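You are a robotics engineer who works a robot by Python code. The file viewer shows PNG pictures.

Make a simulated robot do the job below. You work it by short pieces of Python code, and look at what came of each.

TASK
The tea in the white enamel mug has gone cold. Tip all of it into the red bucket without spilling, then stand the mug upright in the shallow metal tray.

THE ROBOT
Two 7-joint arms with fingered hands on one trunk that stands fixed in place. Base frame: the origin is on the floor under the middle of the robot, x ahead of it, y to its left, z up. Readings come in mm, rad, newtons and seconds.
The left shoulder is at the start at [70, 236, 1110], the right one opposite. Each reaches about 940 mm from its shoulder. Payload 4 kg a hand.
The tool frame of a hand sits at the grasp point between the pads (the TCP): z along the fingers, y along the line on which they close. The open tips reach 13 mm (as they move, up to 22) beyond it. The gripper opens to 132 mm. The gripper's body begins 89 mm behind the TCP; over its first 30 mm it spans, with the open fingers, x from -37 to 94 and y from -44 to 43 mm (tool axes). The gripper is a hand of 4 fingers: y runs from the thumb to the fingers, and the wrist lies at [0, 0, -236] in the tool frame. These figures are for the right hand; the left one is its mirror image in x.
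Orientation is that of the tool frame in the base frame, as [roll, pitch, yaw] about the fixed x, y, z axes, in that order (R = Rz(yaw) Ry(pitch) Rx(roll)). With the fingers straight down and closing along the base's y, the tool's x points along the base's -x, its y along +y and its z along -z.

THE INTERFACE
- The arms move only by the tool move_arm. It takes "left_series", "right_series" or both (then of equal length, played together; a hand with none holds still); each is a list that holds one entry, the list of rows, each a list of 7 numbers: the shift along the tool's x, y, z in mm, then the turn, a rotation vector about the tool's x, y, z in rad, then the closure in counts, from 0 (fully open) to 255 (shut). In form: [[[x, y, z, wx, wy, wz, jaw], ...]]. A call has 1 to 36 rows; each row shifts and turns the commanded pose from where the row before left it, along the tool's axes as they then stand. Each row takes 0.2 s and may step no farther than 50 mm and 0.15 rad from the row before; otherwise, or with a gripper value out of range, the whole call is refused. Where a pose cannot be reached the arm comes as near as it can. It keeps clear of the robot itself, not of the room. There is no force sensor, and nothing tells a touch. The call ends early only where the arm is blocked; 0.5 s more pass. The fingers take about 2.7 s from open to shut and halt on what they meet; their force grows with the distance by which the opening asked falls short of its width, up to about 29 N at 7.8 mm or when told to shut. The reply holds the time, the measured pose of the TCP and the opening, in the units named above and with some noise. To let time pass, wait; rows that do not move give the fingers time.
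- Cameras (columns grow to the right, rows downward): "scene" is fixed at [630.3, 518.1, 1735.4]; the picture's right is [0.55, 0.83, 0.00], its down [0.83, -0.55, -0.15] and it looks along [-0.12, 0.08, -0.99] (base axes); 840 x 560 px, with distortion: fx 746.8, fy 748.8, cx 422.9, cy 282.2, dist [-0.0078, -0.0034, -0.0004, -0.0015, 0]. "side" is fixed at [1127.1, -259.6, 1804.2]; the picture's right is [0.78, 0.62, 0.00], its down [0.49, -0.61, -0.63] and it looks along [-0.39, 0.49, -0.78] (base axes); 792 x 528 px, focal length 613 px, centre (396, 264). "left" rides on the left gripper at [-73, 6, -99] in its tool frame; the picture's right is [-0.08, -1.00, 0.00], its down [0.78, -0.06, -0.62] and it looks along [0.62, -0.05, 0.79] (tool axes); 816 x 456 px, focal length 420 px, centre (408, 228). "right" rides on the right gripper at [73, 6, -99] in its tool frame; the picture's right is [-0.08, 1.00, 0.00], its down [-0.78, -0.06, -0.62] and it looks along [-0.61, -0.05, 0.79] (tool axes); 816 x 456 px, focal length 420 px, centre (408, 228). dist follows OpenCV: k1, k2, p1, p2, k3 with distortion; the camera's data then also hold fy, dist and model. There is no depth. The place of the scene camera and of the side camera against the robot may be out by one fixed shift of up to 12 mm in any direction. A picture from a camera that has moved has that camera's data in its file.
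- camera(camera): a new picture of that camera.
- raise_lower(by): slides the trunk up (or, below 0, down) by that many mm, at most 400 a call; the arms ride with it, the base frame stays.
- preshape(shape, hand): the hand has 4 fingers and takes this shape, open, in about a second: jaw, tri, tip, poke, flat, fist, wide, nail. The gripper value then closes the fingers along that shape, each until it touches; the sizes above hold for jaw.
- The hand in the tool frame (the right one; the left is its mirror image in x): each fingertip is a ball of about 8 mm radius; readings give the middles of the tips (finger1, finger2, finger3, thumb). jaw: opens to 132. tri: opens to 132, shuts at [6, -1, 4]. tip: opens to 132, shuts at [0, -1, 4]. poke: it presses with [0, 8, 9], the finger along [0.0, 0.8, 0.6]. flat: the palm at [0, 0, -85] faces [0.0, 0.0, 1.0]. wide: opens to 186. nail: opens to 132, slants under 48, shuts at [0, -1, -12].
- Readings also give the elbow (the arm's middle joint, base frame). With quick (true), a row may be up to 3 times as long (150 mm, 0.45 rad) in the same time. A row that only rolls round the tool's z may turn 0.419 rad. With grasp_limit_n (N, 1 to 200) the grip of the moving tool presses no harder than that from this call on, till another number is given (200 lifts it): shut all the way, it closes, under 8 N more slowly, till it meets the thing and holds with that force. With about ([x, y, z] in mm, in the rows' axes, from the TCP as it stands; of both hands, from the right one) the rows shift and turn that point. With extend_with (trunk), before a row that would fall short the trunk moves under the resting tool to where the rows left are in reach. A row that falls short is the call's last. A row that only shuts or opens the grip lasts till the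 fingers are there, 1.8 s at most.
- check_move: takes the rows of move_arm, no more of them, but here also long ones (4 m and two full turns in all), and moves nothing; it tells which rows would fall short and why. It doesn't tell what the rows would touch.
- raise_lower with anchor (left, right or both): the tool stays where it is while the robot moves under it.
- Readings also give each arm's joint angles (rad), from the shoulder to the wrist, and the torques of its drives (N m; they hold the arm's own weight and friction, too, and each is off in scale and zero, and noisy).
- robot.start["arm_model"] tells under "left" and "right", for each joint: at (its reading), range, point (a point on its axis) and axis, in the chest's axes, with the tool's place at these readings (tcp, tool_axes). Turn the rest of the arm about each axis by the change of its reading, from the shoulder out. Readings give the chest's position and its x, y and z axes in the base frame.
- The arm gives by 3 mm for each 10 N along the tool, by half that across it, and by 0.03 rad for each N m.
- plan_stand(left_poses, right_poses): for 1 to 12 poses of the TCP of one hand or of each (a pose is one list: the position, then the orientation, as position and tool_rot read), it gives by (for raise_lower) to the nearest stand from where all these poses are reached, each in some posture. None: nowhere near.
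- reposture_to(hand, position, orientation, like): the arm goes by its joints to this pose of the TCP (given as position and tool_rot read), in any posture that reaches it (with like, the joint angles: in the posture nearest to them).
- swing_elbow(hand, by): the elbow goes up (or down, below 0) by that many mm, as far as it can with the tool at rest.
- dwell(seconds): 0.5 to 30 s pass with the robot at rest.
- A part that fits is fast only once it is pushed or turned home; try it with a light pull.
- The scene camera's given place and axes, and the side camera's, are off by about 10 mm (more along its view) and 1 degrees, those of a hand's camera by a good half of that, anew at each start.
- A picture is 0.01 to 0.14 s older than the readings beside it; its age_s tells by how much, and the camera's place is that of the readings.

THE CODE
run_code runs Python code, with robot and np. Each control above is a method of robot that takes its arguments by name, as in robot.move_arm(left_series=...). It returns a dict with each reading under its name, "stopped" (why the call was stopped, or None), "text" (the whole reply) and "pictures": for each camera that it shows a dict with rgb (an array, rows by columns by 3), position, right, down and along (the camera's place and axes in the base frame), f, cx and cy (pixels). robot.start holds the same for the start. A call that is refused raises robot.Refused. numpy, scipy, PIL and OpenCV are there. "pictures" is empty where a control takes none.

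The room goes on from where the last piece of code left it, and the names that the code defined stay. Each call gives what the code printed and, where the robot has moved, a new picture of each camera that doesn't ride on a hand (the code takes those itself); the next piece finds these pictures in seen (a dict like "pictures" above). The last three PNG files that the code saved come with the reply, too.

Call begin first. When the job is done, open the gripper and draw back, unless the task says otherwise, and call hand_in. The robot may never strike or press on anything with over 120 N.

Request:
begin()

```text
The code runs in /workdir/runs/start0.
t: 0.0
left_position: [303.5, 440.9, 1071.3]
left_tool_rot: [-3.14, -0.002, -3.141]
left_width: 131.8
left_shape: jaw
left_fingertips: [[-23.0, 73.9, 5.0], [-0.4, 74.1, 4.9], [23.3, 74.1, 4.9], [-0.2, -76.4, 3.6]]
left_joint angles: [0.384, 2.384, -0.005, 2.164, -1.461, 0.871, -2.665]
left_joint torques: [4.26, 10.59, 5.88, -6.47, 0.01, -0.1, 0.0]
left_elbow: [2.8, 473.6, 1355.1]
right_position: [606.6, 25.4, 1048.9]
right_tool_rot: [-3.139, -0.002, 3.14]
right_width: 131.9
right_shape: jaw
right_fingertips: [[23.3, 74.1, 5.2], [1.0, 73.8, 4.9], [-22.4, 73.9, 5.5], [0.3, -74.6, 4.2]]
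right_joint angles: [2.267, -0.311, -2.388, 0.768, -1.457, 1.175, 0.843]
right_joint torques: [19.19, 9.03, -0.05, -8.5, 0.08, -0.1, -0.08]
right_elbow: [331.9, -110.6, 1301.5]
trunk travel left (down, up): [-589.0, 351.0]
chest position: [2.4, 2.9, 1110.2]
chest axes: [[1.0, 0.0002, -0.0026], [-0.0002, 1.0, -0.002], [0.0026, 0.002, 1.0]]
at 0 s; pictures: scene, side
```

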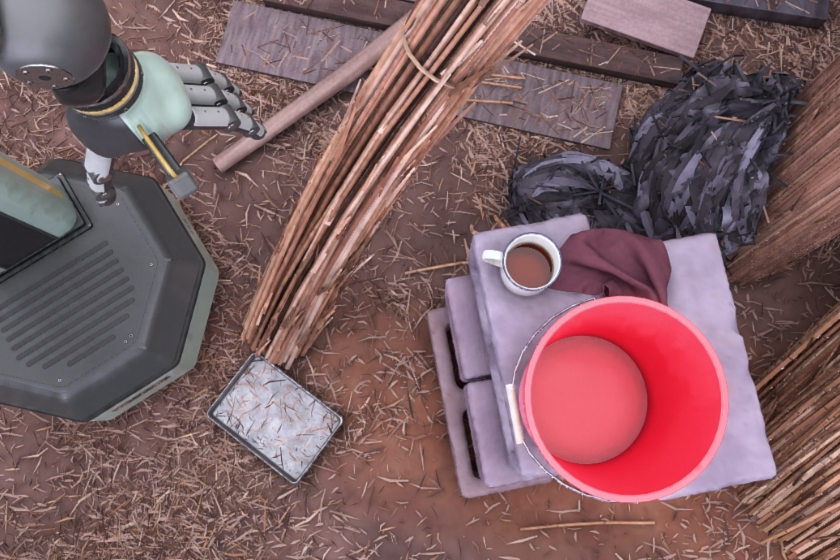

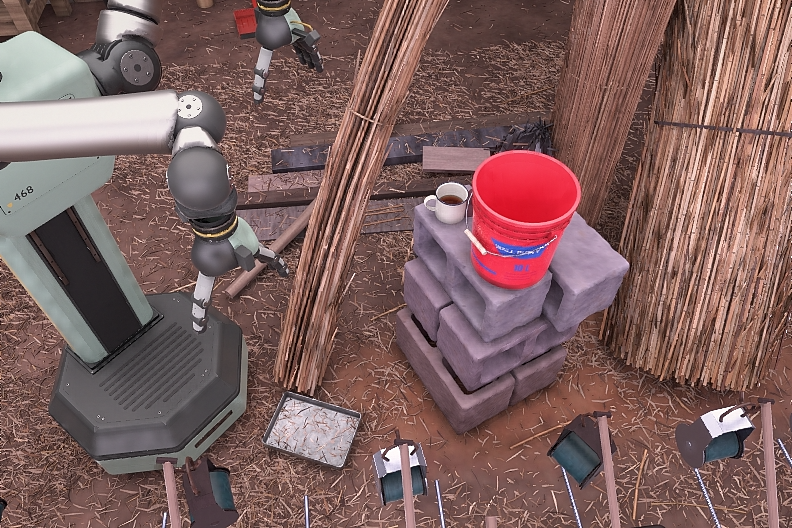

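```python
import numpy as np, cv2
from PIL import Image
s=robot.start
print(s.keys())
for k,v in s['pictures'].items():
    print(k,{a:(b if a!='rgb' else b.shape) for a,b in v.items()})
print(s['arm_model'])
def save(img,name,box=None,sc=1):
    im=Image.fromarray(img)
    if box: im=im.crop(box)
    if sc!=1: im=im.resize((int(im.width*sc),int(im.height*sc)),Image.LANCZOS)
    im.save(name)
P0=s['pictures']
save(P0['scene']['rgb'],'a.png',(420,180,800,520),3)
save(P0['side']['rgb'],'b.png',(380,120,660,440),3.5)
for c in ['left','right']:
    r=robot.camera(camera=c)
    p=r['pictures'][c]
    print(c,{a:(b if a!='rgb' else b.shape) for a,b in p.items()})
    P0[c]=p
save(np.vstack([P0['left']['rgb'],P0['right']['rgb']]),'c.png')
```

```text
dict_keys(['stopped', 'text', 't', 'left_position', 'left_tool_rot', 'left_width', 'left_shape', 'left_fingertips', 'left_joint angles', 'left_joint torques', 'left_elbow', 'right_position', 'right_tool_rot', 'right_width', 'right_shape', 'right_fingertips', 'right_joint angles', 'right_joint torques', 'right_elbow', 'trunk travel left (down, up)', 'chest position', 'chest axes', 'pictures', 'arm_model'])
scene {'position': array([ 630.3,  518.1, 1735.4]), 'right': array([0.5511, 0.8345, 0.    ]), 'down': array([ 0.8256, -0.5452, -0.1453]), 'along': array([-0.1213,  0.0801, -0.9894]), 'f': 746.8, 'cx': 422.9, 'cy': 282.2, 'fy': 748.8, 'dist': array([-0.0078, -0.0034, -0.0004, -0.0015,  0.    ]), 'model': 'radial', 'age_s': 0.046, 'rgb': (560, 840, 3)}
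right {'position': array([ 533.6,   30.6, 1146.1]), 'right': array([ 7.75e-02,  9.97e-01, -9.00e-04]), 'down': array([ 0.7855, -0.0606,  0.6158]), 'along': array([ 0.6139, -0.0485, -0.7879]), 'f': 420.2, 'cx': 408.0, 'cy': 228.0, 'age_s': 0.037, 'rgb': (456, 816, 3)}
left {'position': array([ 375.7,  447.9, 1169.8]), 'right': array([ 0.0789, -0.9969,  0.0016]), 'down': array([-0.7844, -0.0612,  0.6173]), 'along': array([-0.6153, -0.0499, -0.7867]), 'f': 420.2, 'cx': 408.0, 'cy': 228.0, 'age_s': 0.017, 'rgb': (456, 816, 3)}
side {'position': array([1127.1, -259.6, 1804.2]), 'right': array([0.7829, 0.6222, 0.    ]), 'down': array([ 0.4854, -0.6107, -0.6257]), 'along': array([-0.3893,  0.4898, -0.7801]), 'f': 613.3, 'cx': 396.0, 'cy': 264.0, 'age_s': 0.018, 'rgb': (528, 792, 3)}
{'left': {'at': [0.38345, 2.38429, -0.00541, 2.16351, -1.46102, 0.87127, -2.66494], 'range': [[-1.15192, 2.96706], [-0.40143, 2.56563], [-2.56563, 2.56563], [0.03491, 2.51327], [-1.46608, 1.46608], [-2.00713, 2.00713], [-3.00197, 3.00197]], 'point': [[67.1, 160.0, 0.8], [67.1, 233.3, 0.9], [38.6, 304.7, 71.2], [1.1, 471.6, 246.9], [268.7, 382.9, 252.2], [296.4, 436.4, 201.9], [296.7, 436.5, 146.9]], 'axis': [[0.0, -1.0, -0.002], [0.9264, -0.0007, 0.3766], [0.2737, -0.6856, -0.6745], [0.2538, 0.7279, -0.637], [-0.2912, -0.5705, -0.768], [-0.889, 0.4579, -0.003], [-0.0047, -0.0026, 1.0]], 'slides': [False, False, False, False, False, False, False], 'tcp': [297.5, 437.0, -34.4], 'tool_axes': [[-1.0, -0.001, -0.0047], [-0.001, 1.0, 0.0026], [0.0047, 0.0026, -1.0]]}, 'right': {'at': [2.26771, -0.31049, -2.38744, 0.76847, -1.45787, 1.17548, 0.84264], 'range': [[-1.15192, 2.96706], [-0.40143, 2.56563], [-2.56563, 2.56563], [0.03491, 2.51327], [-1.46608, 1.46608], [-2.00713, 2.00713], [-3.00197, 3.00197]],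 'point': [[67.1, -164.5, 0.1], [67.1, -237.7, 0.0], [143.0, -206.0, 63.9], [329.9, -111.5, 191.4], [545.8, 68.8, 209.5], [600.0, 20.7, 179.3], [600.2, 20.9, 124.3]], 'axis': [[0.0, -1.0, -0.002], [0.6438, 0.0015, -0.7652], [0.7286, 0.3042, 0.6136], [-0.6111, 0.6933, 0.3819], [0.2841, -0.2583, 0.9234], [0.6653, 0.7466, 0.0042], [0.0037, 0.0022, -1.0]], 'slides': [False, False, False, False, False, False, False], 'tcp': [600.9, 21.3, -57.0], 'tool_axes': [[-1.0, -0.0002, -0.0037], [-0.0002, 1.0, 0.0022], [0.0037, 0.0022, -1.0]]}}
left {'position': array([ 375.7,  447.9, 1169.8]), 'right': array([ 0.0789, -0.9969,  0.0016]), 'down': array([-0.7844, -0.0612,  0.6173]), 'along': array([-0.6153, -0.0499, -0.7867]), 'f': 420.2, 'cx': 408.0, 'cy': 228.0, 'age_s': 0.017, 'rgb': (456, 816, 3)}
right {'position': array([ 533.6,   30.6, 1146.1]), 'right': array([ 7.75e-02,  9.97e-01, -9.00e-04]), 'down': array([ 0.7855, -0.0606,  0.6158]), 'along': array([ 0.6139, -0.0485, -0.7879]), 'f': 420.2, 'cx': 408.0, 'cy': 228.0, 'age_s': 0.037, 'rgb': (456, 816, 3)}
at 0 s; pictures: a.png, b.png, c.png
```

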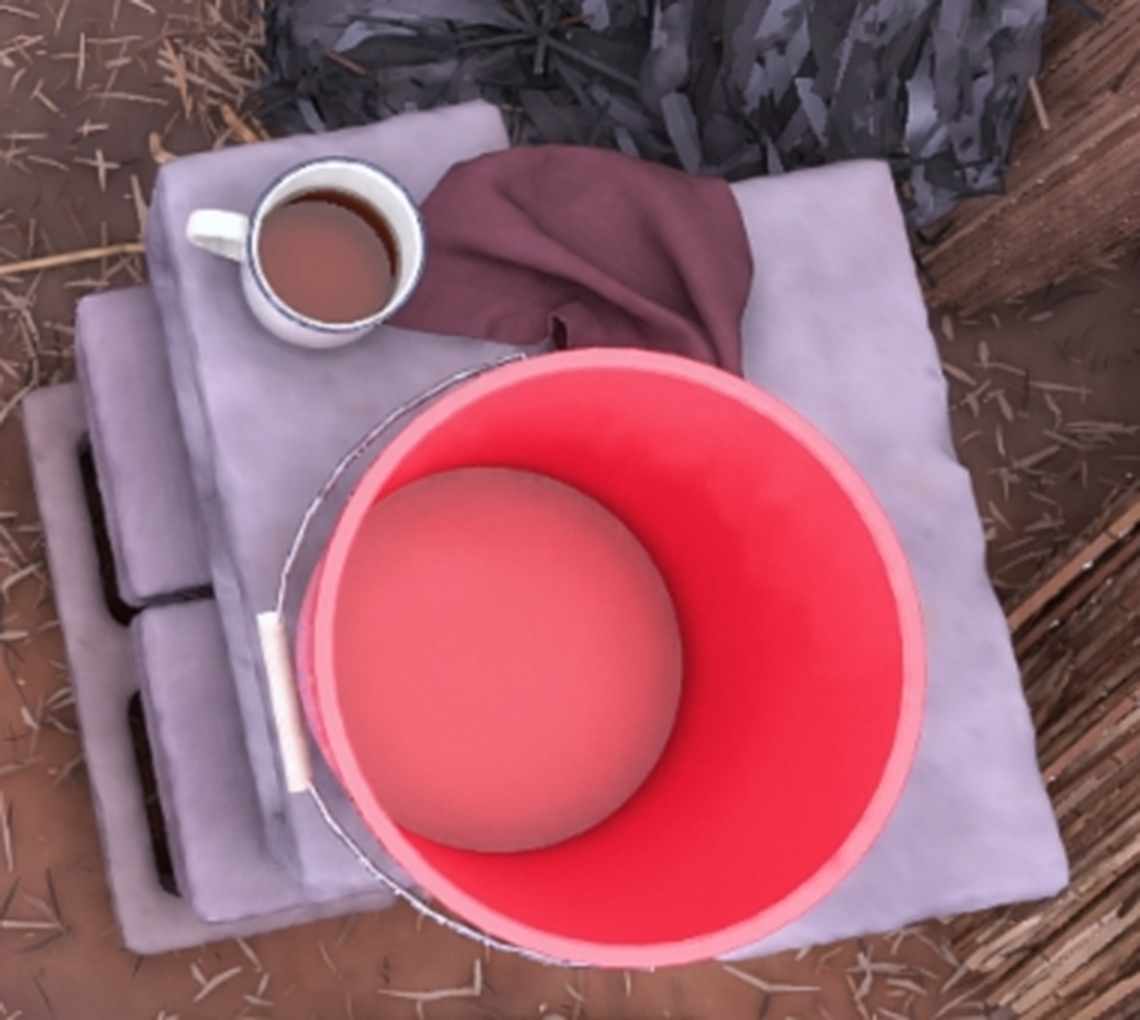

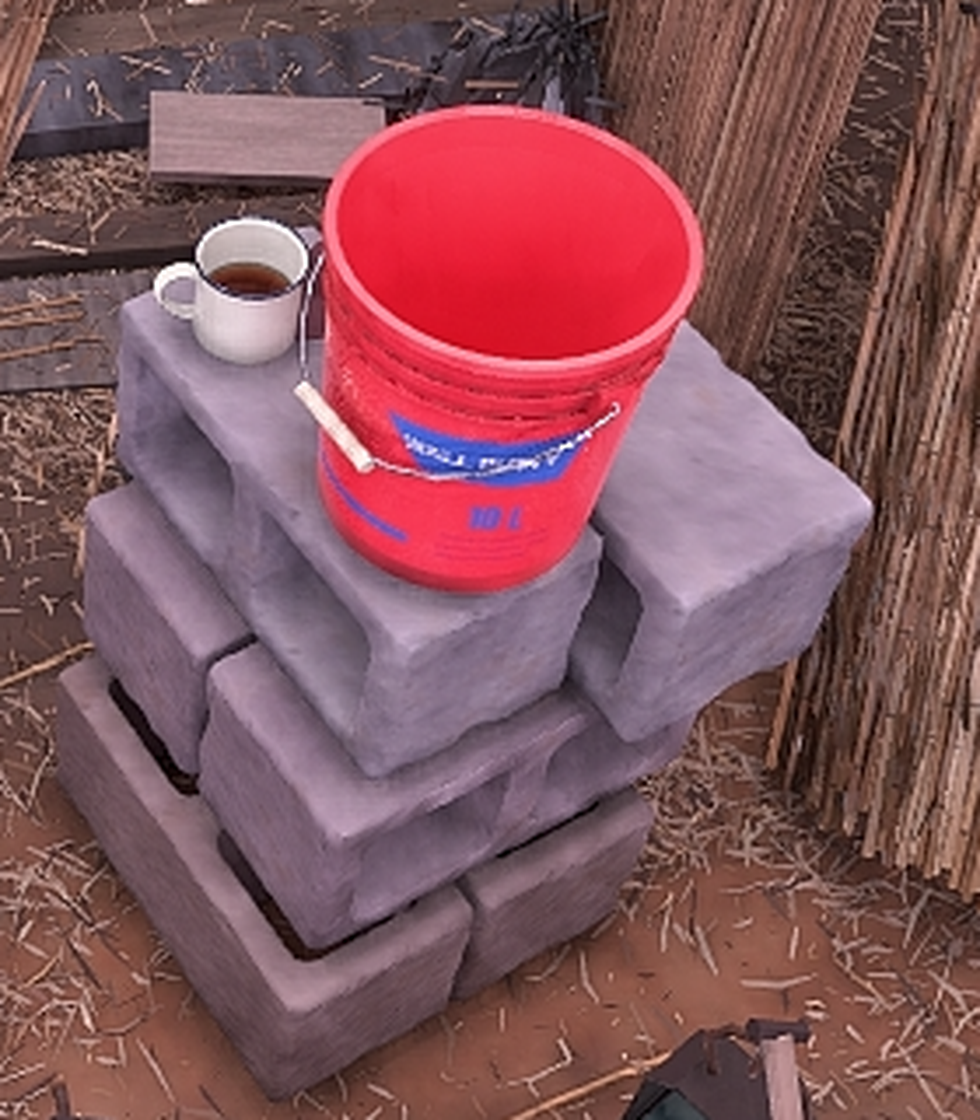

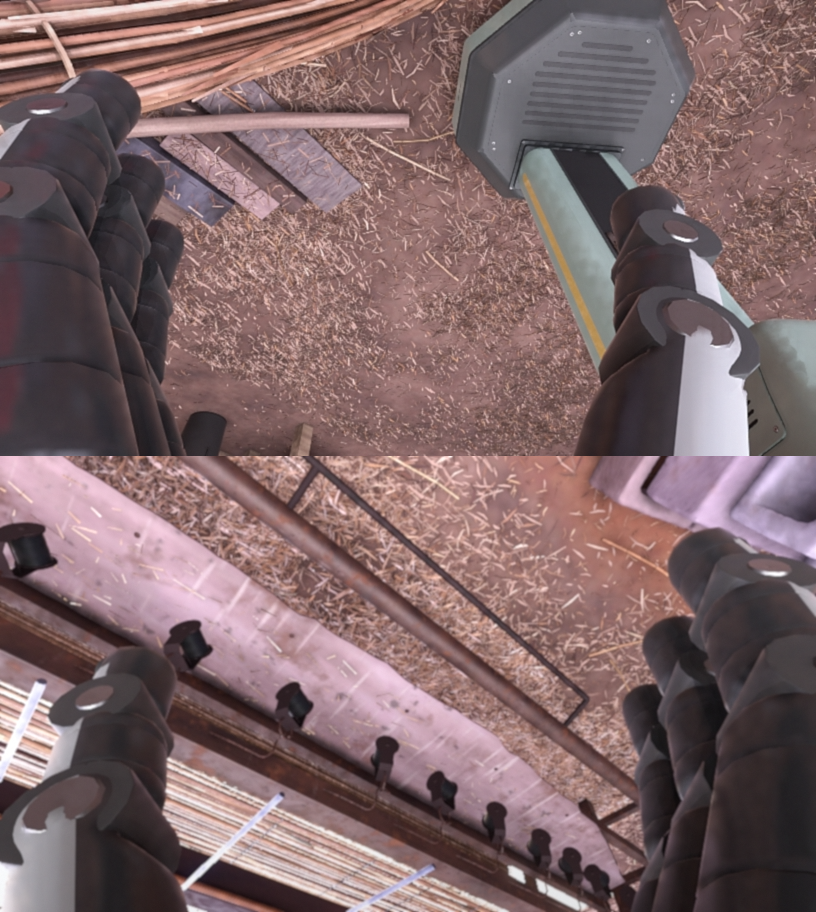

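```python
from scipy.spatial.transform import Rotation as Rot
from scipy.optimize import least_squares
def ray(p,uv):
    u,v=uv
    f=p['f'];fy=p.get('fy',f)
    if 'dist' in p:
        K=np.array([[f,0,p['cx']],[0,fy,p['cy']],[0,0,1.]])
        x,y=cv2.undistortPoints(np.array([[[u,v]]],float),K,np.array(p['dist']))[0,0]
    else:
        x=(u-p['cx'])/f;y=(v-p['cy'])/fy
    d=p['along']+x*p['right']+y*p['down']
    return np.array(p['position'],float),d/np.linalg.norm(d)
def proj(p,X):
    X=np.atleast_2d(X)-p['position']
    z=X@p['along'];x=X@p['right']/z;y=X@p['down']/z
    if 'dist' in p:
        k1,k2,p1,p2,k3=p['dist'];r2=x*x+y*y
        g=1+k1*r2+k2*r2**2+k3*r2**3
        x,y=x*g+2*p1*x*y+p2*(r2+2*x*x),y*g+p1*(r2+2*y*y)+2*p2*x*y
    return np.c_[p['cx']+p['f']*x,p['cy']+p.get('fy',p['f'])*y]
def tri(*obs):
    A=np.zeros((3,3));b=np.zeros(3);rs=[]
    for p,uv in obs:
        o,d=ray(p,uv);M=np.eye(3)-np.outer(d,d);A+=M;b+=M@o;rs.append((o,M))
    X=np.linalg.solve(A,b)
    return X,[round(float(np.linalg.norm(M@(X-o))),1) for o,M in rs]
def onz(p,uv,z):
    o,d=ray(p,uv);return o+d*(z-o[2])/d[2]
np.set_printoptions(precision=1,suppress=True)
S=P0['scene'];D=P0['side']
A=lambda x,y:(420+x/3,180+y/3)
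B=lambda x,y:(380+x/3.5,120+y/3.5)
print('mug rim',tri((S,A(336,244)),(D,B(252,260))))
print('handle tip',tri((S,A(190,228)),(D,B(157,280))))
print('bucket rim',tri((S,A(620,657)),(D,B(513,238))))
print('bucket grip',tri((S,A(268,614)),(D,B(302,386))),tri((S,A(298,790)),(D,B(366,464))))
print('block corner',tri((S,A(1068,885)),(D,B(872,505))))
print('block corner',tri((S,A(160,170)),(D,B(124,305))))
for a,b in [((252,353),(286,391)),((343,418),(361,414)),((297,484),(342,468)),((207,414),(262,441))]:
    print('tray',tri((S,a),(D,b)))
print('tie',tri((S,(425,68)),(D,(364,118))))
print('foot',tri((S,(275,360)),(D,(297,388))))
print('left thumb',proj(S,[303.5,440.9-76,1067]),proj(D,[303.5,440.9-76,1067]))
print('right thumb',proj(D,[606.6,25.4-75,1044]))
save(S['rgb'],'a.png',(190,320,370,500),5)
save(D['rgb'],'b.png',(240,350,380,490),6)
save(D['rgb'],'c.png',(0,0,792,528),2)
```

```text
mug rim (array([544.7, 741.5, 667.1]), [20.4, 20.4])
handle tip (array([497.2, 688.5, 656.7]), [21.3, 21.3])
bucket rim (array([754.8, 702.6, 849.8]), [17.2, 17.2])
bucket grip (array([670.9, 609.2, 729.6]), [18.2, 18.2]) (array([741.8, 577.5, 731.2]), [17.3, 17.3])
block corner (array([1000.9,  872. ,  609. ]), [20.7, 20.7])
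block corner (array([456.2, 704.1, 590.3]), [21.2, 21.2])
tray (array([328.2, 233.6,  64.8]), [24.0, 24.0])
tray (array([559.1, 324.7,  59.1]), [25.7, 25.7])
tray (array([623.6, 164.3,  56.7]), [25.3, 25.3])
tray (array([385.2,  76.8,  55.3]), [25.7, 25.7])
tie (array([241.3, 752.9, 754. ]), [23.4, 23.4])
foot (array([363.8, 263.8,  80.8]), [34.5, 34.5])
left thumb [[ 88.9 185.2]] [[265.2 100.7]]
right thumb [[207.  328.7]]
at 0 s; pictures: a.png, b.png, c.png
```

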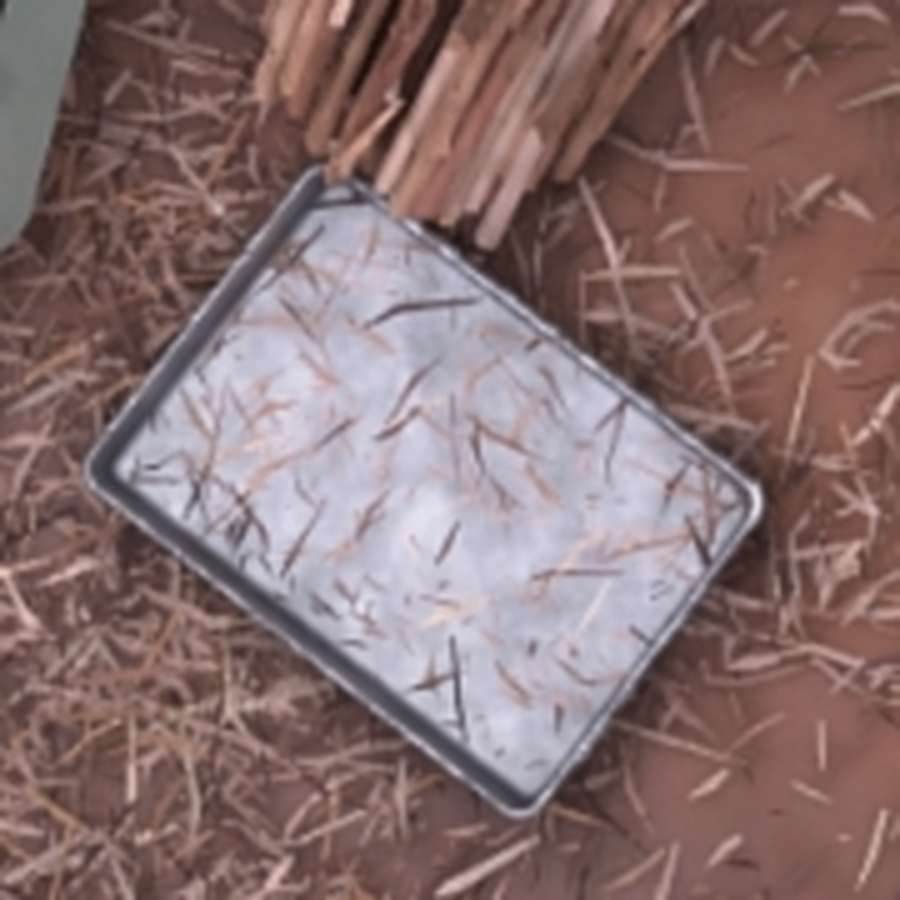

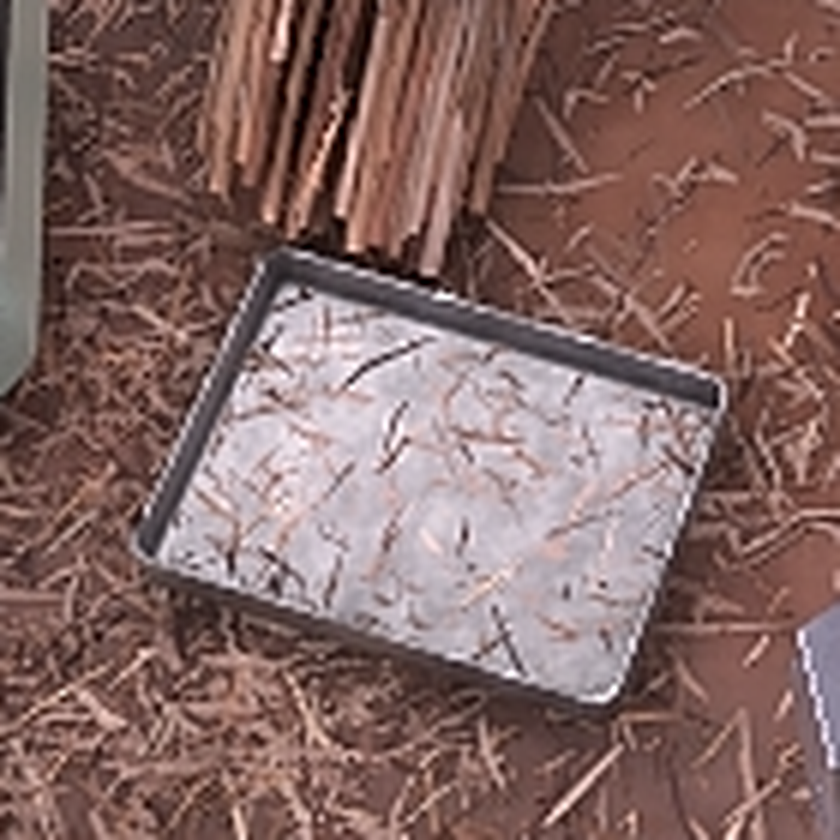

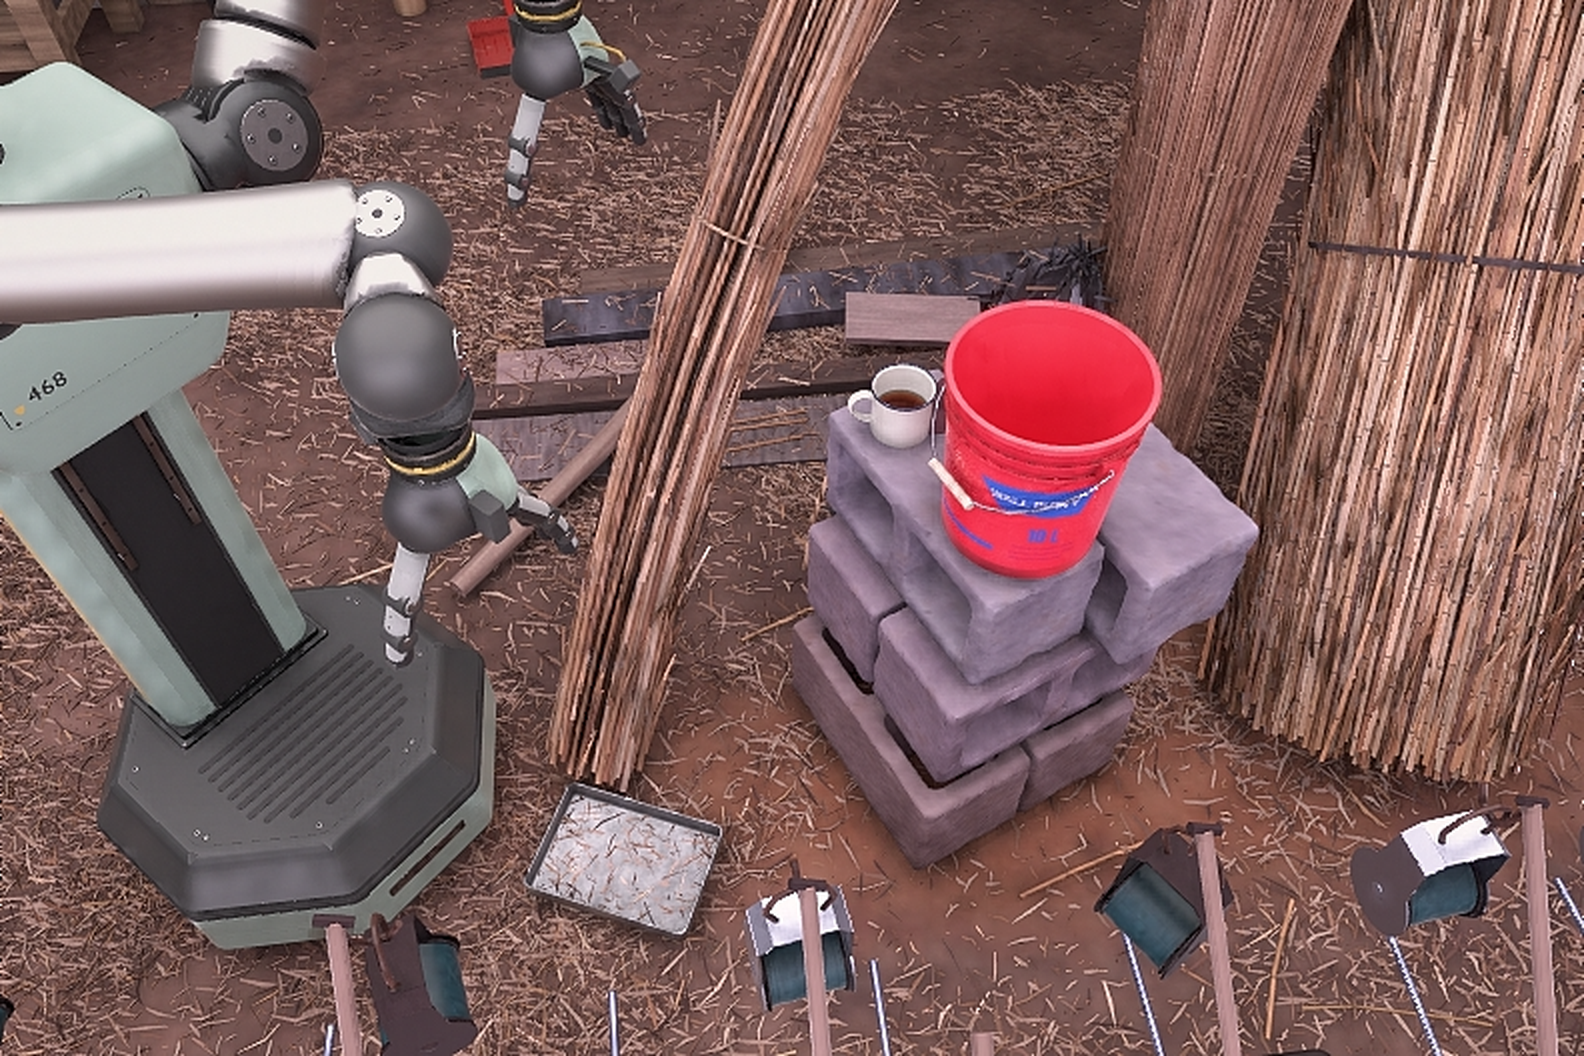

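```python
AM=s['arm_model']
def fk(q,hand='left',chest=None):
    m=AM[hand];R=np.eye(3);t=np.zeros(3);pts=[];axs=[]
    for i in range(7):
        a=np.array(m['axis'][i]);a=a/np.linalg.norm(a);p=np.array(m['point'][i])
        pts.append(R@p+t);axs.append(R@a)
        Ri=Rot.from_rotvec(a*(q[i]-m['at'][i])).as_matrix()
        t=R@(p-Ri@p)+t;R=R@Ri
    T=R@np.array(m['tcp'])+t;Rt=R@np.array(m['tool_axes']).T
    c=np.array([2.4,2.9,1110.2]) if chest is None else np.array(chest)
    return T+c,Rt,np.array(pts)+c,np.array(axs)
def ori(h,d):
    h=np.radians(h);d=np.radians(d)
    z=np.array([np.cos(d)*np.cos(h),np.cos(d)*np.sin(h),-np.sin(d)]);y=np.array([-np.sin(h),np.cos(h),0])
    return np.c_[np.cross(y,z),y,z]
def ik(p,R,q0,hand='left',cz=1110.2,w=1e-3):
    rg=np.array(AM[hand]['range']);lo=rg[:,0]+.02;hi=rg[:,1]-.02
    q=np.clip(np.array(q0,float),lo,hi)
    for it in range(80):
        T,Rt,pts,axs=fk(q,hand,[2.4,2.9,cz])
        e=np.r_[(p-T)/300,Rot.from_matrix(R@Rt.T).as_rotvec()]
        if np.linalg.norm(e)<1e-4:break
        J=np.vstack([np.cross(axs,T-pts).T/300,axs.T])
        fr=np.ones(7)
        for k in range(3):
            Jf=J*fr;dq=Jf.T@np.linalg.solve(Jf@Jf.T+w*np.eye(6),e)
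            bad=((q<=lo+1e-6)&(dq<0))|((q>=hi-1e-6)&(dq>0))
            if not bad.any():break
            fr[bad]=0
        n=np.abs(dq).max()
        if n>.4:dq*=.4/n
        q=np.clip(q+dq,lo,hi)
    return q,np.linalg.norm(e[:3])*300,np.linalg.norm(e[3:]),pts
rng=np.random.default_rng(0)
def allik(p,R,hand='left',cz=1110.2,n=25):
    rg=np.array(AM[hand]['range']);out=[]
    for i in range(n):
        q,e,er,pts=ik(np.array(p,float),R,rng.uniform(rg[:,0],rg[:,1]),hand,cz)
        if e<1 and er<.01: out.append((q,pts[3],np.minimum(q-rg[:,0],rg[:,1]-q).min()))
    return sorted(out,key=lambda o:-o[2])
def show(o,n=5):
    for q,el,m in o[:n]: print('   ',[round(float(x),2) for x in q],el,round(m,2))
for cz in [1110,1000]:
  for d in [30,45]:
    print('pick',cz,d);show(allik([545,741,630],ori(48,d),cz=cz))
for h,d in [(0,45),(30,45),(-30,45),(0,60),(0,90)]:
    print('tray',h,d);show(allik([500,200,55],ori(h,d),cz=560))
Rr=P0['right']
save(Rr['rgb'],'a.png',None,2)
save(P0['left']['rgb'],'b.png',None,2)
```

```text
pick 1110 30
    [0.01, 0.49, 0.36, 1.25, 0.12, -0.53, 2.12] [101.8 411.1 810.9] 0.88
    [-0.05, 0.66, 0.15, 1.25, 0.15, -0.56, 2.4] [ 87.8 453.1 838.4] 0.61
    [0.32, 0.11, 0.97, 1.25, -0.0, -0.5, 1.33] [196.  301.3 792.4] 0.51
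    [0.99, 0.02, 1.93, 1.25, -0.15, -0.57, 0.23] [352.9 273.3 910.9] 0.42
    [1.19, 0.13, 2.23, 1.25, -0.17, -0.61, -0.15] [379.4 304.9 966.2] 0.33
pick 1110 45
    [0.18, 0.42, 0.59, 1.23, -0.08, -0.85, 1.91] [151.5 393.4 810.5] 0.82
    [0.5, 0.14, 1.03, 1.22, 0.21, -0.81, 1.06] [246.8 311.2 820. ] 0.54
    [0.53, 0.12, 1.08, 1.22, 0.23, -0.8, 0.98] [256.2 306.3 824.7] 0.52
    [0.55, 0.11, 1.11, 1.22, 0.24, -0.8, 0.94] [262.  303.6 827.9] 0.51
    [0.56, 0.11, 1.11, 1.22, 0.24, -0.8, 0.93] [263.1 303.1 828.5] 0.51
pick 1000 30
    [-0.03, 0.53, 0.48, 1.54, -0.0, -0.81, 2.14] [ 89.4 426.  708.9] 0.86
    [0.18, 0.25, 0.73, 1.54, 0.04, -0.8, 1.63] [153.3 343.9 679.9] 0.65
    [0.22, 0.21, 0.78, 1.54, 0.05, -0.8, 1.55] [165.5 331.9 679.5] 0.61
    [-0.12, 0.69, 0.36, 1.54, -0.03, -0.81, 2.4] [ 69.4 467.  739.4] 0.6
    [0.26, 0.18, 0.82, 1.54, 0.06, -0.8, 1.47] [178.2 320.3 680.3] 0.58
pick 1000 45
    [0.54, 0.16, 0.9, 1.45, 0.44, -1.08, 0.93] [259.9 317.6 720.2] 0.57
    [1.41, 1.45, -1.85, 1.44, -0.55, -0.52, -2.45] [137.2 577.8 981.6] 0.55
    [0.62, 0.12, 0.97, 1.45, 0.53, -1.04, 0.75] [282.3 305.6 733.4] 0.53
    [1.4, 0.09, 1.84, 1.44, 0.59, -0.57, -0.44] [406.8 297.4 936.5] 0.49
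    [1.34, 0.07, 1.77, 1.43, 0.62, -0.61, -0.35] [403.5 290.7 916.5] 0.47
tray 0 45
    [0.16, 0.83, -1.06, 2.0, 0.41, -0.99, 2.45] [126.5 474.3 312.5] 0.51
    [-0.15, 0.58, -0.64, 2.01, 0.36, -0.93, 2.09] [ 50.1 412.8 260.7] 0.51
    [-0.29, 0.32, -0.37, 2.01, 0.3, -0.89, 1.79] [  1.7 333.7 233. ] 0.5
    [1.25, 0.79, -2.34, 2.01, 0.26, -1.11, -2.86] [310.6 467.  459.6] 0.14
    [1.25, 0.79, -2.34, 2.01, 0.26, -1.11, -2.86] [310.4 467.2 459.4] 0.14
tray 30 45
    [0.68, 0.7, -1.47, 1.9, -0.37, -1.56, -2.46] [252.3 435.7 340.8] 0.44
    [0.65, 0.66, -1.37, 1.88, -0.71, -1.57, -2.21] [251.3 426.4 331.9] 0.44
    [0.62, 0.61, -1.27, 1.84, -1.07, -1.58, -1.94] [252.7 410.6 320.7] 0.4
    [0.82, 0.6, -1.92, 1.84, 1.09, -1.58, 2.74] [283.5 408.9 346.4] 0.26
    [-0.1, 0.02, -0.6, 1.81, 1.27, -0.81, 1.36] [ 61.7 227.  212.3] 0.19
tray -30 45
    [-0.25, 0.25, 0.11, 1.92, -0.82, -0.71, 1.96] [ 17.9 326.6 228. ] 0.59
    [-0.25, 0.32, 0.05, 1.92, -0.77, -0.68, 2.01] [ 19.1 346.4 233.8] 0.59
    [-0.24, 0.18, 0.17, 1.92, -0.87, -0.73, 1.91] [ 18.  304.  222.7] 0.58
    [-0.18, 0.68, -0.29, 1.94, -0.51, -0.57, 2.27] [ 50.1 447.9 284.4] 0.57
    [0.05, 0.95, -0.72, 1.95, -0.27, -0.51, 2.49] [105.2 508.  345.2] 0.51
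tray 0 60
    [1.06, 0.86, -1.74, 1.97, -0.71, -0.92, -2.42] [284.5 480.4 435.3] 0.54
    [-0.17, 0.26, -0.24, 1.99, -0.15, -1.27, 2.06] [ 44.8 319.  223. ] 0.52
    [-0.2, 0.12, -0.21, 1.99, 0.14, -1.27, 1.67] [ 32.8 273.5 216.1] 0.52
    [-0.18, 0.23, -0.23, 2.0, -0.08, -1.27, 1.97] [ 41.1 308.9 220.9] 0.52
    [-0.18, 0.22, -0.23, 2.0, -0.06, -1.27, 1.94] [ 39.8 305.  220.2] 0.52
tray 0 90
    [1.66, 0.45, -2.39, 1.66, -0.78, 0.02, -1.96] [391.8 369.5 567.7] 0.17
    [0.17, 0.1, -0.29, 1.69, 0.52, -1.87, 1.34] [160.2 263.3 225.2] 0.13
    [0.23, 0.18, -0.44, 1.65, 0.86, -1.91, 1.14] [178.  284.7 233. ] 0.09
    [1.05, 0.64, -1.4, 1.55, -1.4, -0.4, -2.3] [330.4 419.  418.9] 0.06
    [0.27, -0.3, 0.43, 1.6, -1.19, -1.99, 2.36] [188.5 145.2 245.9] 0.02
at 0 s; pictures: a.png, b.png
```

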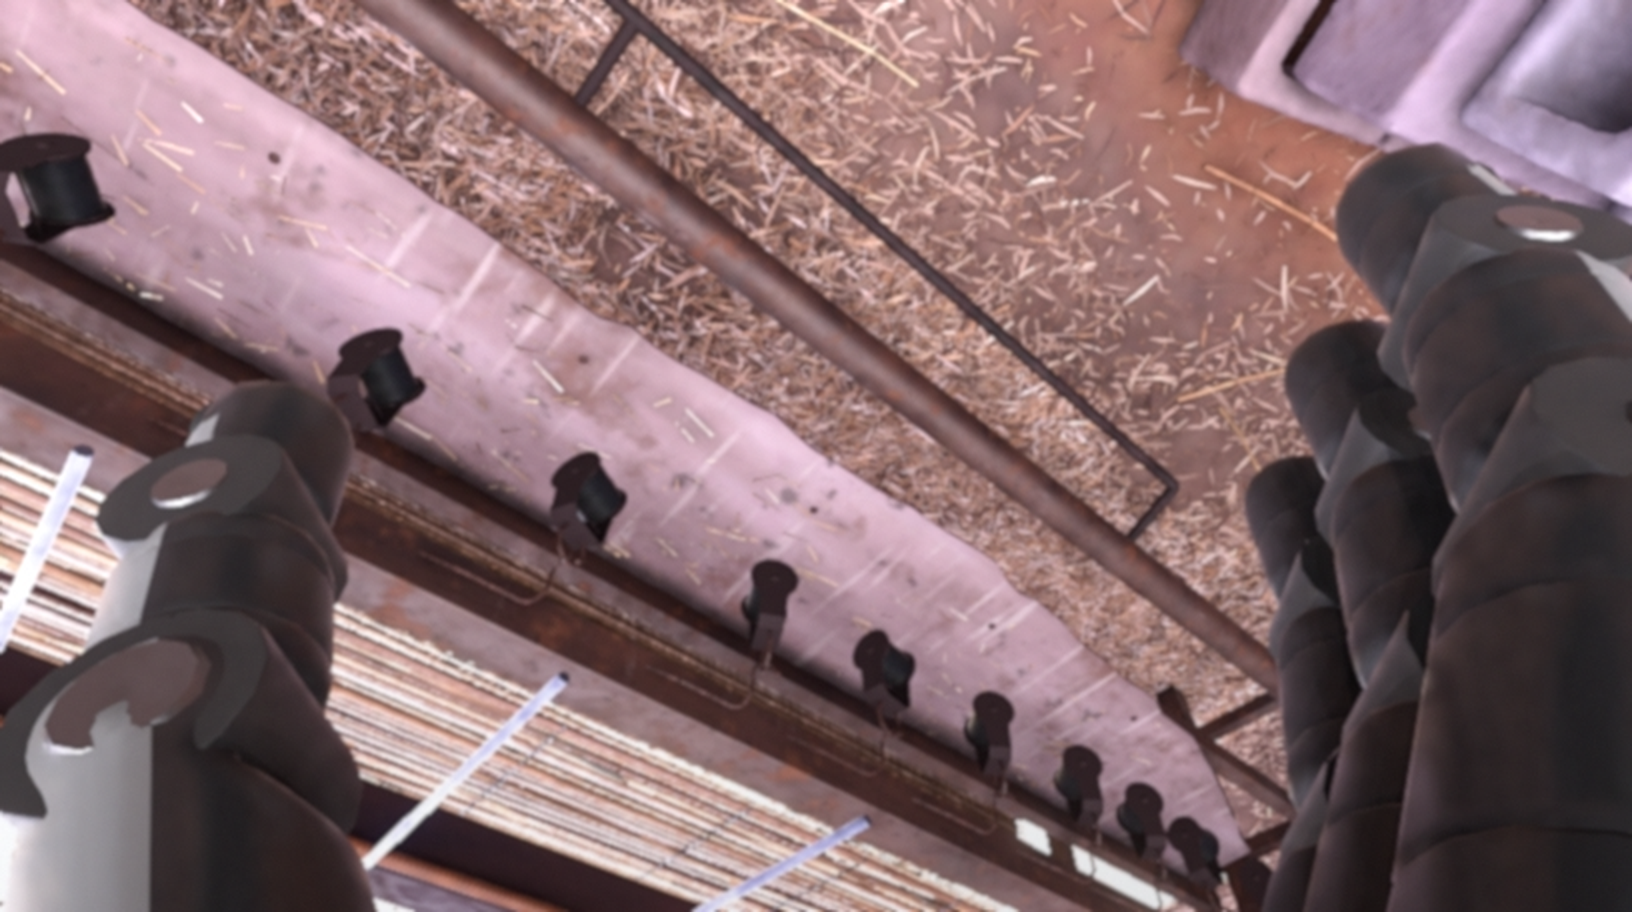

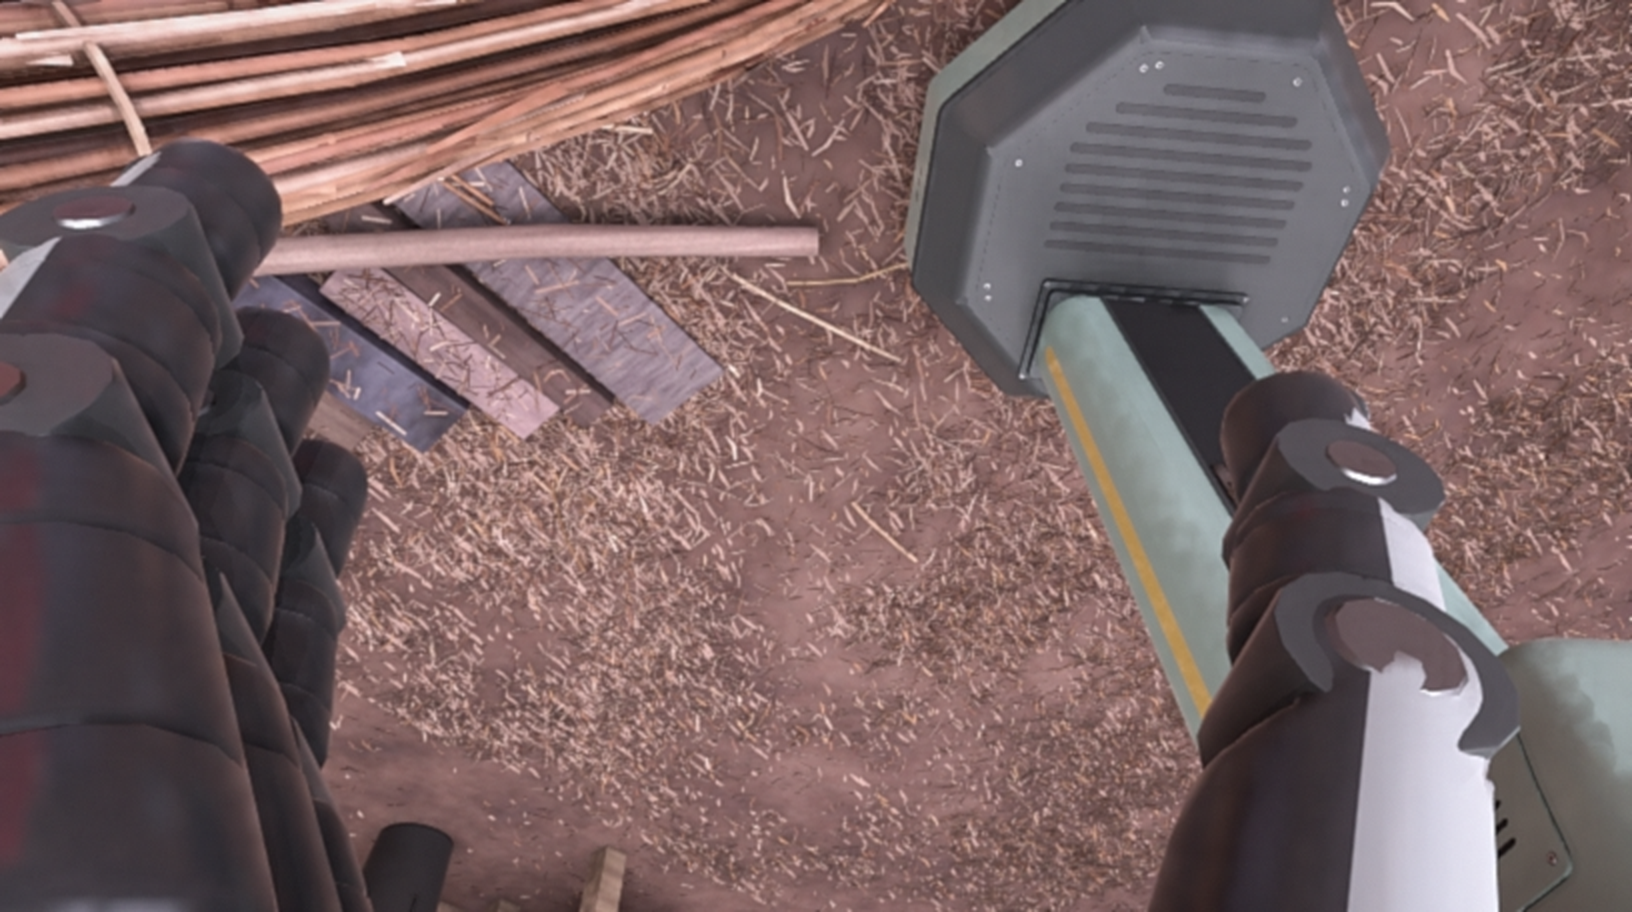

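```python
def rpy(R): return Rot.from_matrix(R).as_euler('xyz').tolist()
def Rof(r): return Rot.from_euler('xyz',r).as_matrix()
print('view');show(allik([470,560,1000],ori(45,35),n=40),12)
def pourR(th,d=42,phi=55,head=34):
    # mug tilt th about a horizontal axis, lip phi from far side toward thumb; yaw chosen so tool z has heading head
    R0=ori(0,d);ph=np.radians(phi)
    l=np.array([np.cos(ph),-np.sin(ph),0]);ax=np.cross([0,0,1],l)
    R=Rot.from_rotvec(ax*np.radians(th)).as_matrix()@R0
    hz=np.arctan2(R[1,2],R[0,2])
    return Rot.from_rotvec([0,0,np.radians(head)-hz]).as_matrix()@R, R0.T@(l*43+np.array([0,0,35]))
for cz in [1110,1200]:
    q=np.array([0.18,0.42,0.59,1.23,-0.08,-0.85,1.91])
    for th in range(0,131,15):
        R,lip=pourR(th)
        p=np.array([745,695,960-min(th,90)*.6])-R@lip
        q,e,er,pts=ik(p,R,q,cz=cz)
        print(cz,th,p,[round(float(x),2) for x in q],round(e,1),round(er,3),pts[3],pts[5])
```

```text
view
    [0.08, 2.27, -0.19, 2.35, -1.01, -0.53, -1.55] [  81.5  505.4 1332.6] 0.17
    [0.05, 2.36, -0.23, 2.35, -0.91, -0.52, -1.53] [  87.   485.  1354.9] 0.16
    [0.04, 2.4, -0.25, 2.35, -0.88, -0.51, -1.52] [  89.6  476.8 1362.8] 0.16
    [0.15, 0.58, 0.43, 2.37, 0.31, -1.86, 1.75] [141.  436.7 834.8] 0.15
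    [0.18, 0.53, 0.46, 2.37, 0.22, -1.86, 1.78] [149.  423.6 827.9] 0.14
    [2.68, -0.12, 2.37, 2.37, 0.17, -0.45, -1.27] [ 242.1  214.6 1413.5] 0.14
    [0.29, 0.35, 0.58, 2.37, -0.12, -1.86, 1.86] [185.7 372.  811.6] 0.14
    [0.1, 0.67, 0.38, 2.36, 0.48, -1.87, 1.71] [126.8 462.3 851.8] 0.14
    [0.48, 0.13, 0.77, 2.36, -0.61, -1.88, 1.98] [249.2 302.  819.5] 0.13
    [0.02, 0.92, 0.24, 2.35, 0.89, -1.9, 1.62] [103.7 517.6 907.9] 0.11
    [0.65, -0.01, 0.92, 2.35, -0.95, -1.9, 2.06] [296.7 259.4 847.5] 0.1
    [0.01, 2.47, -0.28, 2.36, -0.79, -0.5, -1.5] [  96.3  457.9 1379. ] 0.09
1110 0 [704.9 710.4 925. ] [0.79, 0.56, 0.44, 1.18, -0.33, -1.26, 1.84] 0.0 0.0 [293.7 431.1 928.2] [ 559.3  612.1 1083.1]
1110 15 [703.4 723.7 928.3] [0.93, 0.64, 0.37, 0.98, -0.49, -1.31, 1.65] 0.0 0.0 [305. 454. 974.] [ 575.3  637.3 1107.1]
1110 30 [711.9 738.6 933.2] [1.11, 0.73, 0.19, 0.72, -0.6, -1.24, 1.36] 0.0 0.0 [ 311.1  473.5 1027.3] [ 592.4  657.9 1120.5]
1110 45 [727.7 747.4 938.7] [1.25, 0.78, -0.02, 0.54, -0.64, -1.08, 1.03] 0.0 0.0 [ 314.4  479.9 1062.6] [ 603.8  663.7 1121.6]
1110 60 [742.3 746.7 943.7] [1.19, 0.82, -0.14, 0.62, -0.68, -0.94, 0.83] 0.0 0.0 [ 305.2  486.5 1051.9] [ 603.1  652.8 1110. ]
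1110 75 [750.8 739.6 947.5] [1.02, 0.89, -0.24, 0.85, -0.65, -0.79, 0.77] 0.0 0.0 [ 276.2  502.5 1021.4] [ 591.8  632.3 1085.6]
1110 90 [753.3 729.  949. ] [0.83, 0.99, -0.35, 1.08, -0.45, -0.68, 0.71] 0.0 0.0 [236.9 521.2 999.5] [ 576.1  609.4 1049.6]
1110 105 [751.7 716.7 956.6] [0.7, 1.07, -0.49, 1.23, -0.12, -0.61, 0.58] 0.0 0.0 [206.5 534.4 992.7] [ 561.4  588.3 1012.9]
1110 120 [747.8 703.4 960.7] [0.64, 1.09, -0.66, 1.27, 0.26, -0.54, 0.37] 0.0 0.0 [196.2 535.7 984.8] [552.  571.3 968.8]
1200 0 [704.9 710.4 925. ] [0.65, 0.53, 0.44, 1.13, -0.27, -1.08, 1.84] 0.0 0.0 [270.5 424.3 986.7] [ 559.3  612.2 1083.1]
1200 15 [703.4 723.7 928.3] [0.79, 0.63, 0.35, 0.94, -0.45, -1.14, 1.67] 0.0 0.0 [ 284.4  451.  1029.6] [ 575.3  637.3 1107.1]
1200 30 [711.9 738.6 933.2] [0.97, 0.73, 0.17, 0.68, -0.55, -1.06, 1.38] 0.0 0.0 [ 297.8  471.5 1081.8] [ 592.4  657.9 1120.5]
1200 45 [727.7 747.4 938.7] [1.1, 0.77, -0.04, 0.5, -0.57, -0.91, 1.04] 0.0 0.0 [ 307.7  476.9 1117.1] [ 603.8  663.7 1121.6]
1200 60 [742.3 746.7 943.7] [1.05, 0.8, -0.18, 0.58, -0.59, -0.77, 0.85] 0.0 0.0 [ 297.6  482.8 1106.9] [ 603.1  652.8 1110. ]
1200 75 [750.8 739.6 947.5] [0.89, 0.88, -0.3, 0.81, -0.51, -0.65, 0.78] 0.0 0.0 [ 266.4  497.5 1080. ] [ 591.8  632.3 1085.6]
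1200 90 [753.3 729.  949. ] [0.72, 0.95, -0.43, 1.0, -0.27, -0.56, 0.69] 0.0 0.0 [ 232.   511.6 1061.6] [ 576.1  609.4 1049.6]
1200 105 [751.7 716.7 956.6] [0.63, 0.99, -0.57, 1.11, 0.06, -0.5, 0.55] 0.0 0.0 [ 210.5  518.5 1052.3] [ 561.4  588.3 1012.9]
1200 120 [747.8 703.4 960.7] [0.6, 0.97, -0.73, 1.09, 0.41, -0.41, 0.36] 0.0 0.0 [ 209.2  511.5 1038.6] [552.  571.3 968.8]
at 0 s; pictures: none, as the robot has not moved
```

```python
st=dict(s)
def upd(r):
    global st
    st=r
    if r.get('stopped'): print('STOPPED',r['stopped'])
    return r
def pose(hand='left'): return np.array(st[hand+'_position'],float),Rof(st[hand+'_tool_rot'])
def rep(hand='left'):
    print('t',st['t'],hand,np.array(st[hand+'_position']),[round(float(x),3) for x in st[hand+'_tool_rot']],'w',st[hand+'_width'],'\n  q',list(st[hand+'_joint angles']),'elbow',st[hand+'_elbow'],'chest',st['chest position'],'\n  tq',list(st[hand+'_joint torques']))
V={}
def snap(name,cam='left',sc=2,fn=None):
    r=robot.camera(camera=cam);p=r['pictures'][cam];V[name]=p
    if cam in('left','right') and cam+'_position' in r:
        p['tp']=np.array(r[cam+'_position']);p['tR']=Rof(r[cam+'_tool_rot'])
    save(p['rgb'],fn or name+'.png',None,sc);return p
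pt=np.array([490,570,980.]);Rt=ori(45,35)
q,e,er,pts=ik(pt,Rt,[0.18,0.53,0.46,2.3,0.22,-1.8,1.78]);print(q.round(2).tolist(),e,pts[3])
r=upd(robot.reposture_to(hand='left',position=pt.tolist(),orientation=rpy(Rt),like=q.tolist()))
print(r['text']);p=snap('L1');print(p.keys())
```

```text
[0.16, 0.51, 0.44, 2.3, 0.22, -1.77, 1.79] 0.0007637644649271413 [144.8 419.4 824. ]
t: 6.2
left_position: [490.4, 569.4, 979.9]
left_tool_rot: [3.137, 0.959, -2.359]
left_width: 131.9
left_shape: jaw
left_fingertips: [[-23.0, 73.9, 5.0], [-0.4, 74.1, 4.9], [23.3, 74.1, 4.9], [-0.2, -76.4, 3.6]]
left_joint angles: [0.052, 1.194, -0.042, 2.265, 1.4, -1.902, 1.468]
left_joint torques: [9.05, 14.27, 8.39, 2.17, -0.04, 0.74, -0.07]
left_elbow: [108.1, 557.1, 983.7]
right_position: [606.5, 25.4, 1049.1]
right_tool_rot: [-3.137, -0.003, 3.14]
right_width: 131.9
right_shape: jaw
right_fingertips: [[23.3, 74.1, 5.2], [1.0, 73.8, 4.9], [-22.4, 73.9, 5.5], [0.3, -74.6, 4.2]]
right_joint angles: [2.269, -0.311, -2.389, 0.768, -1.461, 1.176, 0.84]
right_joint torques: [19.03, 8.85, 0.13, -8.2, 0.06, -0.1, -0.14]
right_elbow: [333.6, -109.3, 1301.1]
trunk travel left (down, up): [-589.0, 351.0]
chest position: [2.8, 3.2, 1110.5]
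chest axes: [[1.0, 0.0, -0.003], [0.0, 1.0, -0.0022], [0.003, 0.0022, 1.0]]
dict_keys(['position', 'right', 'down', 'along', 'f', 'cx', 'cy', 'age_s', 'rgb'])
at 6 s; pictures: scene, side, L1.png
```

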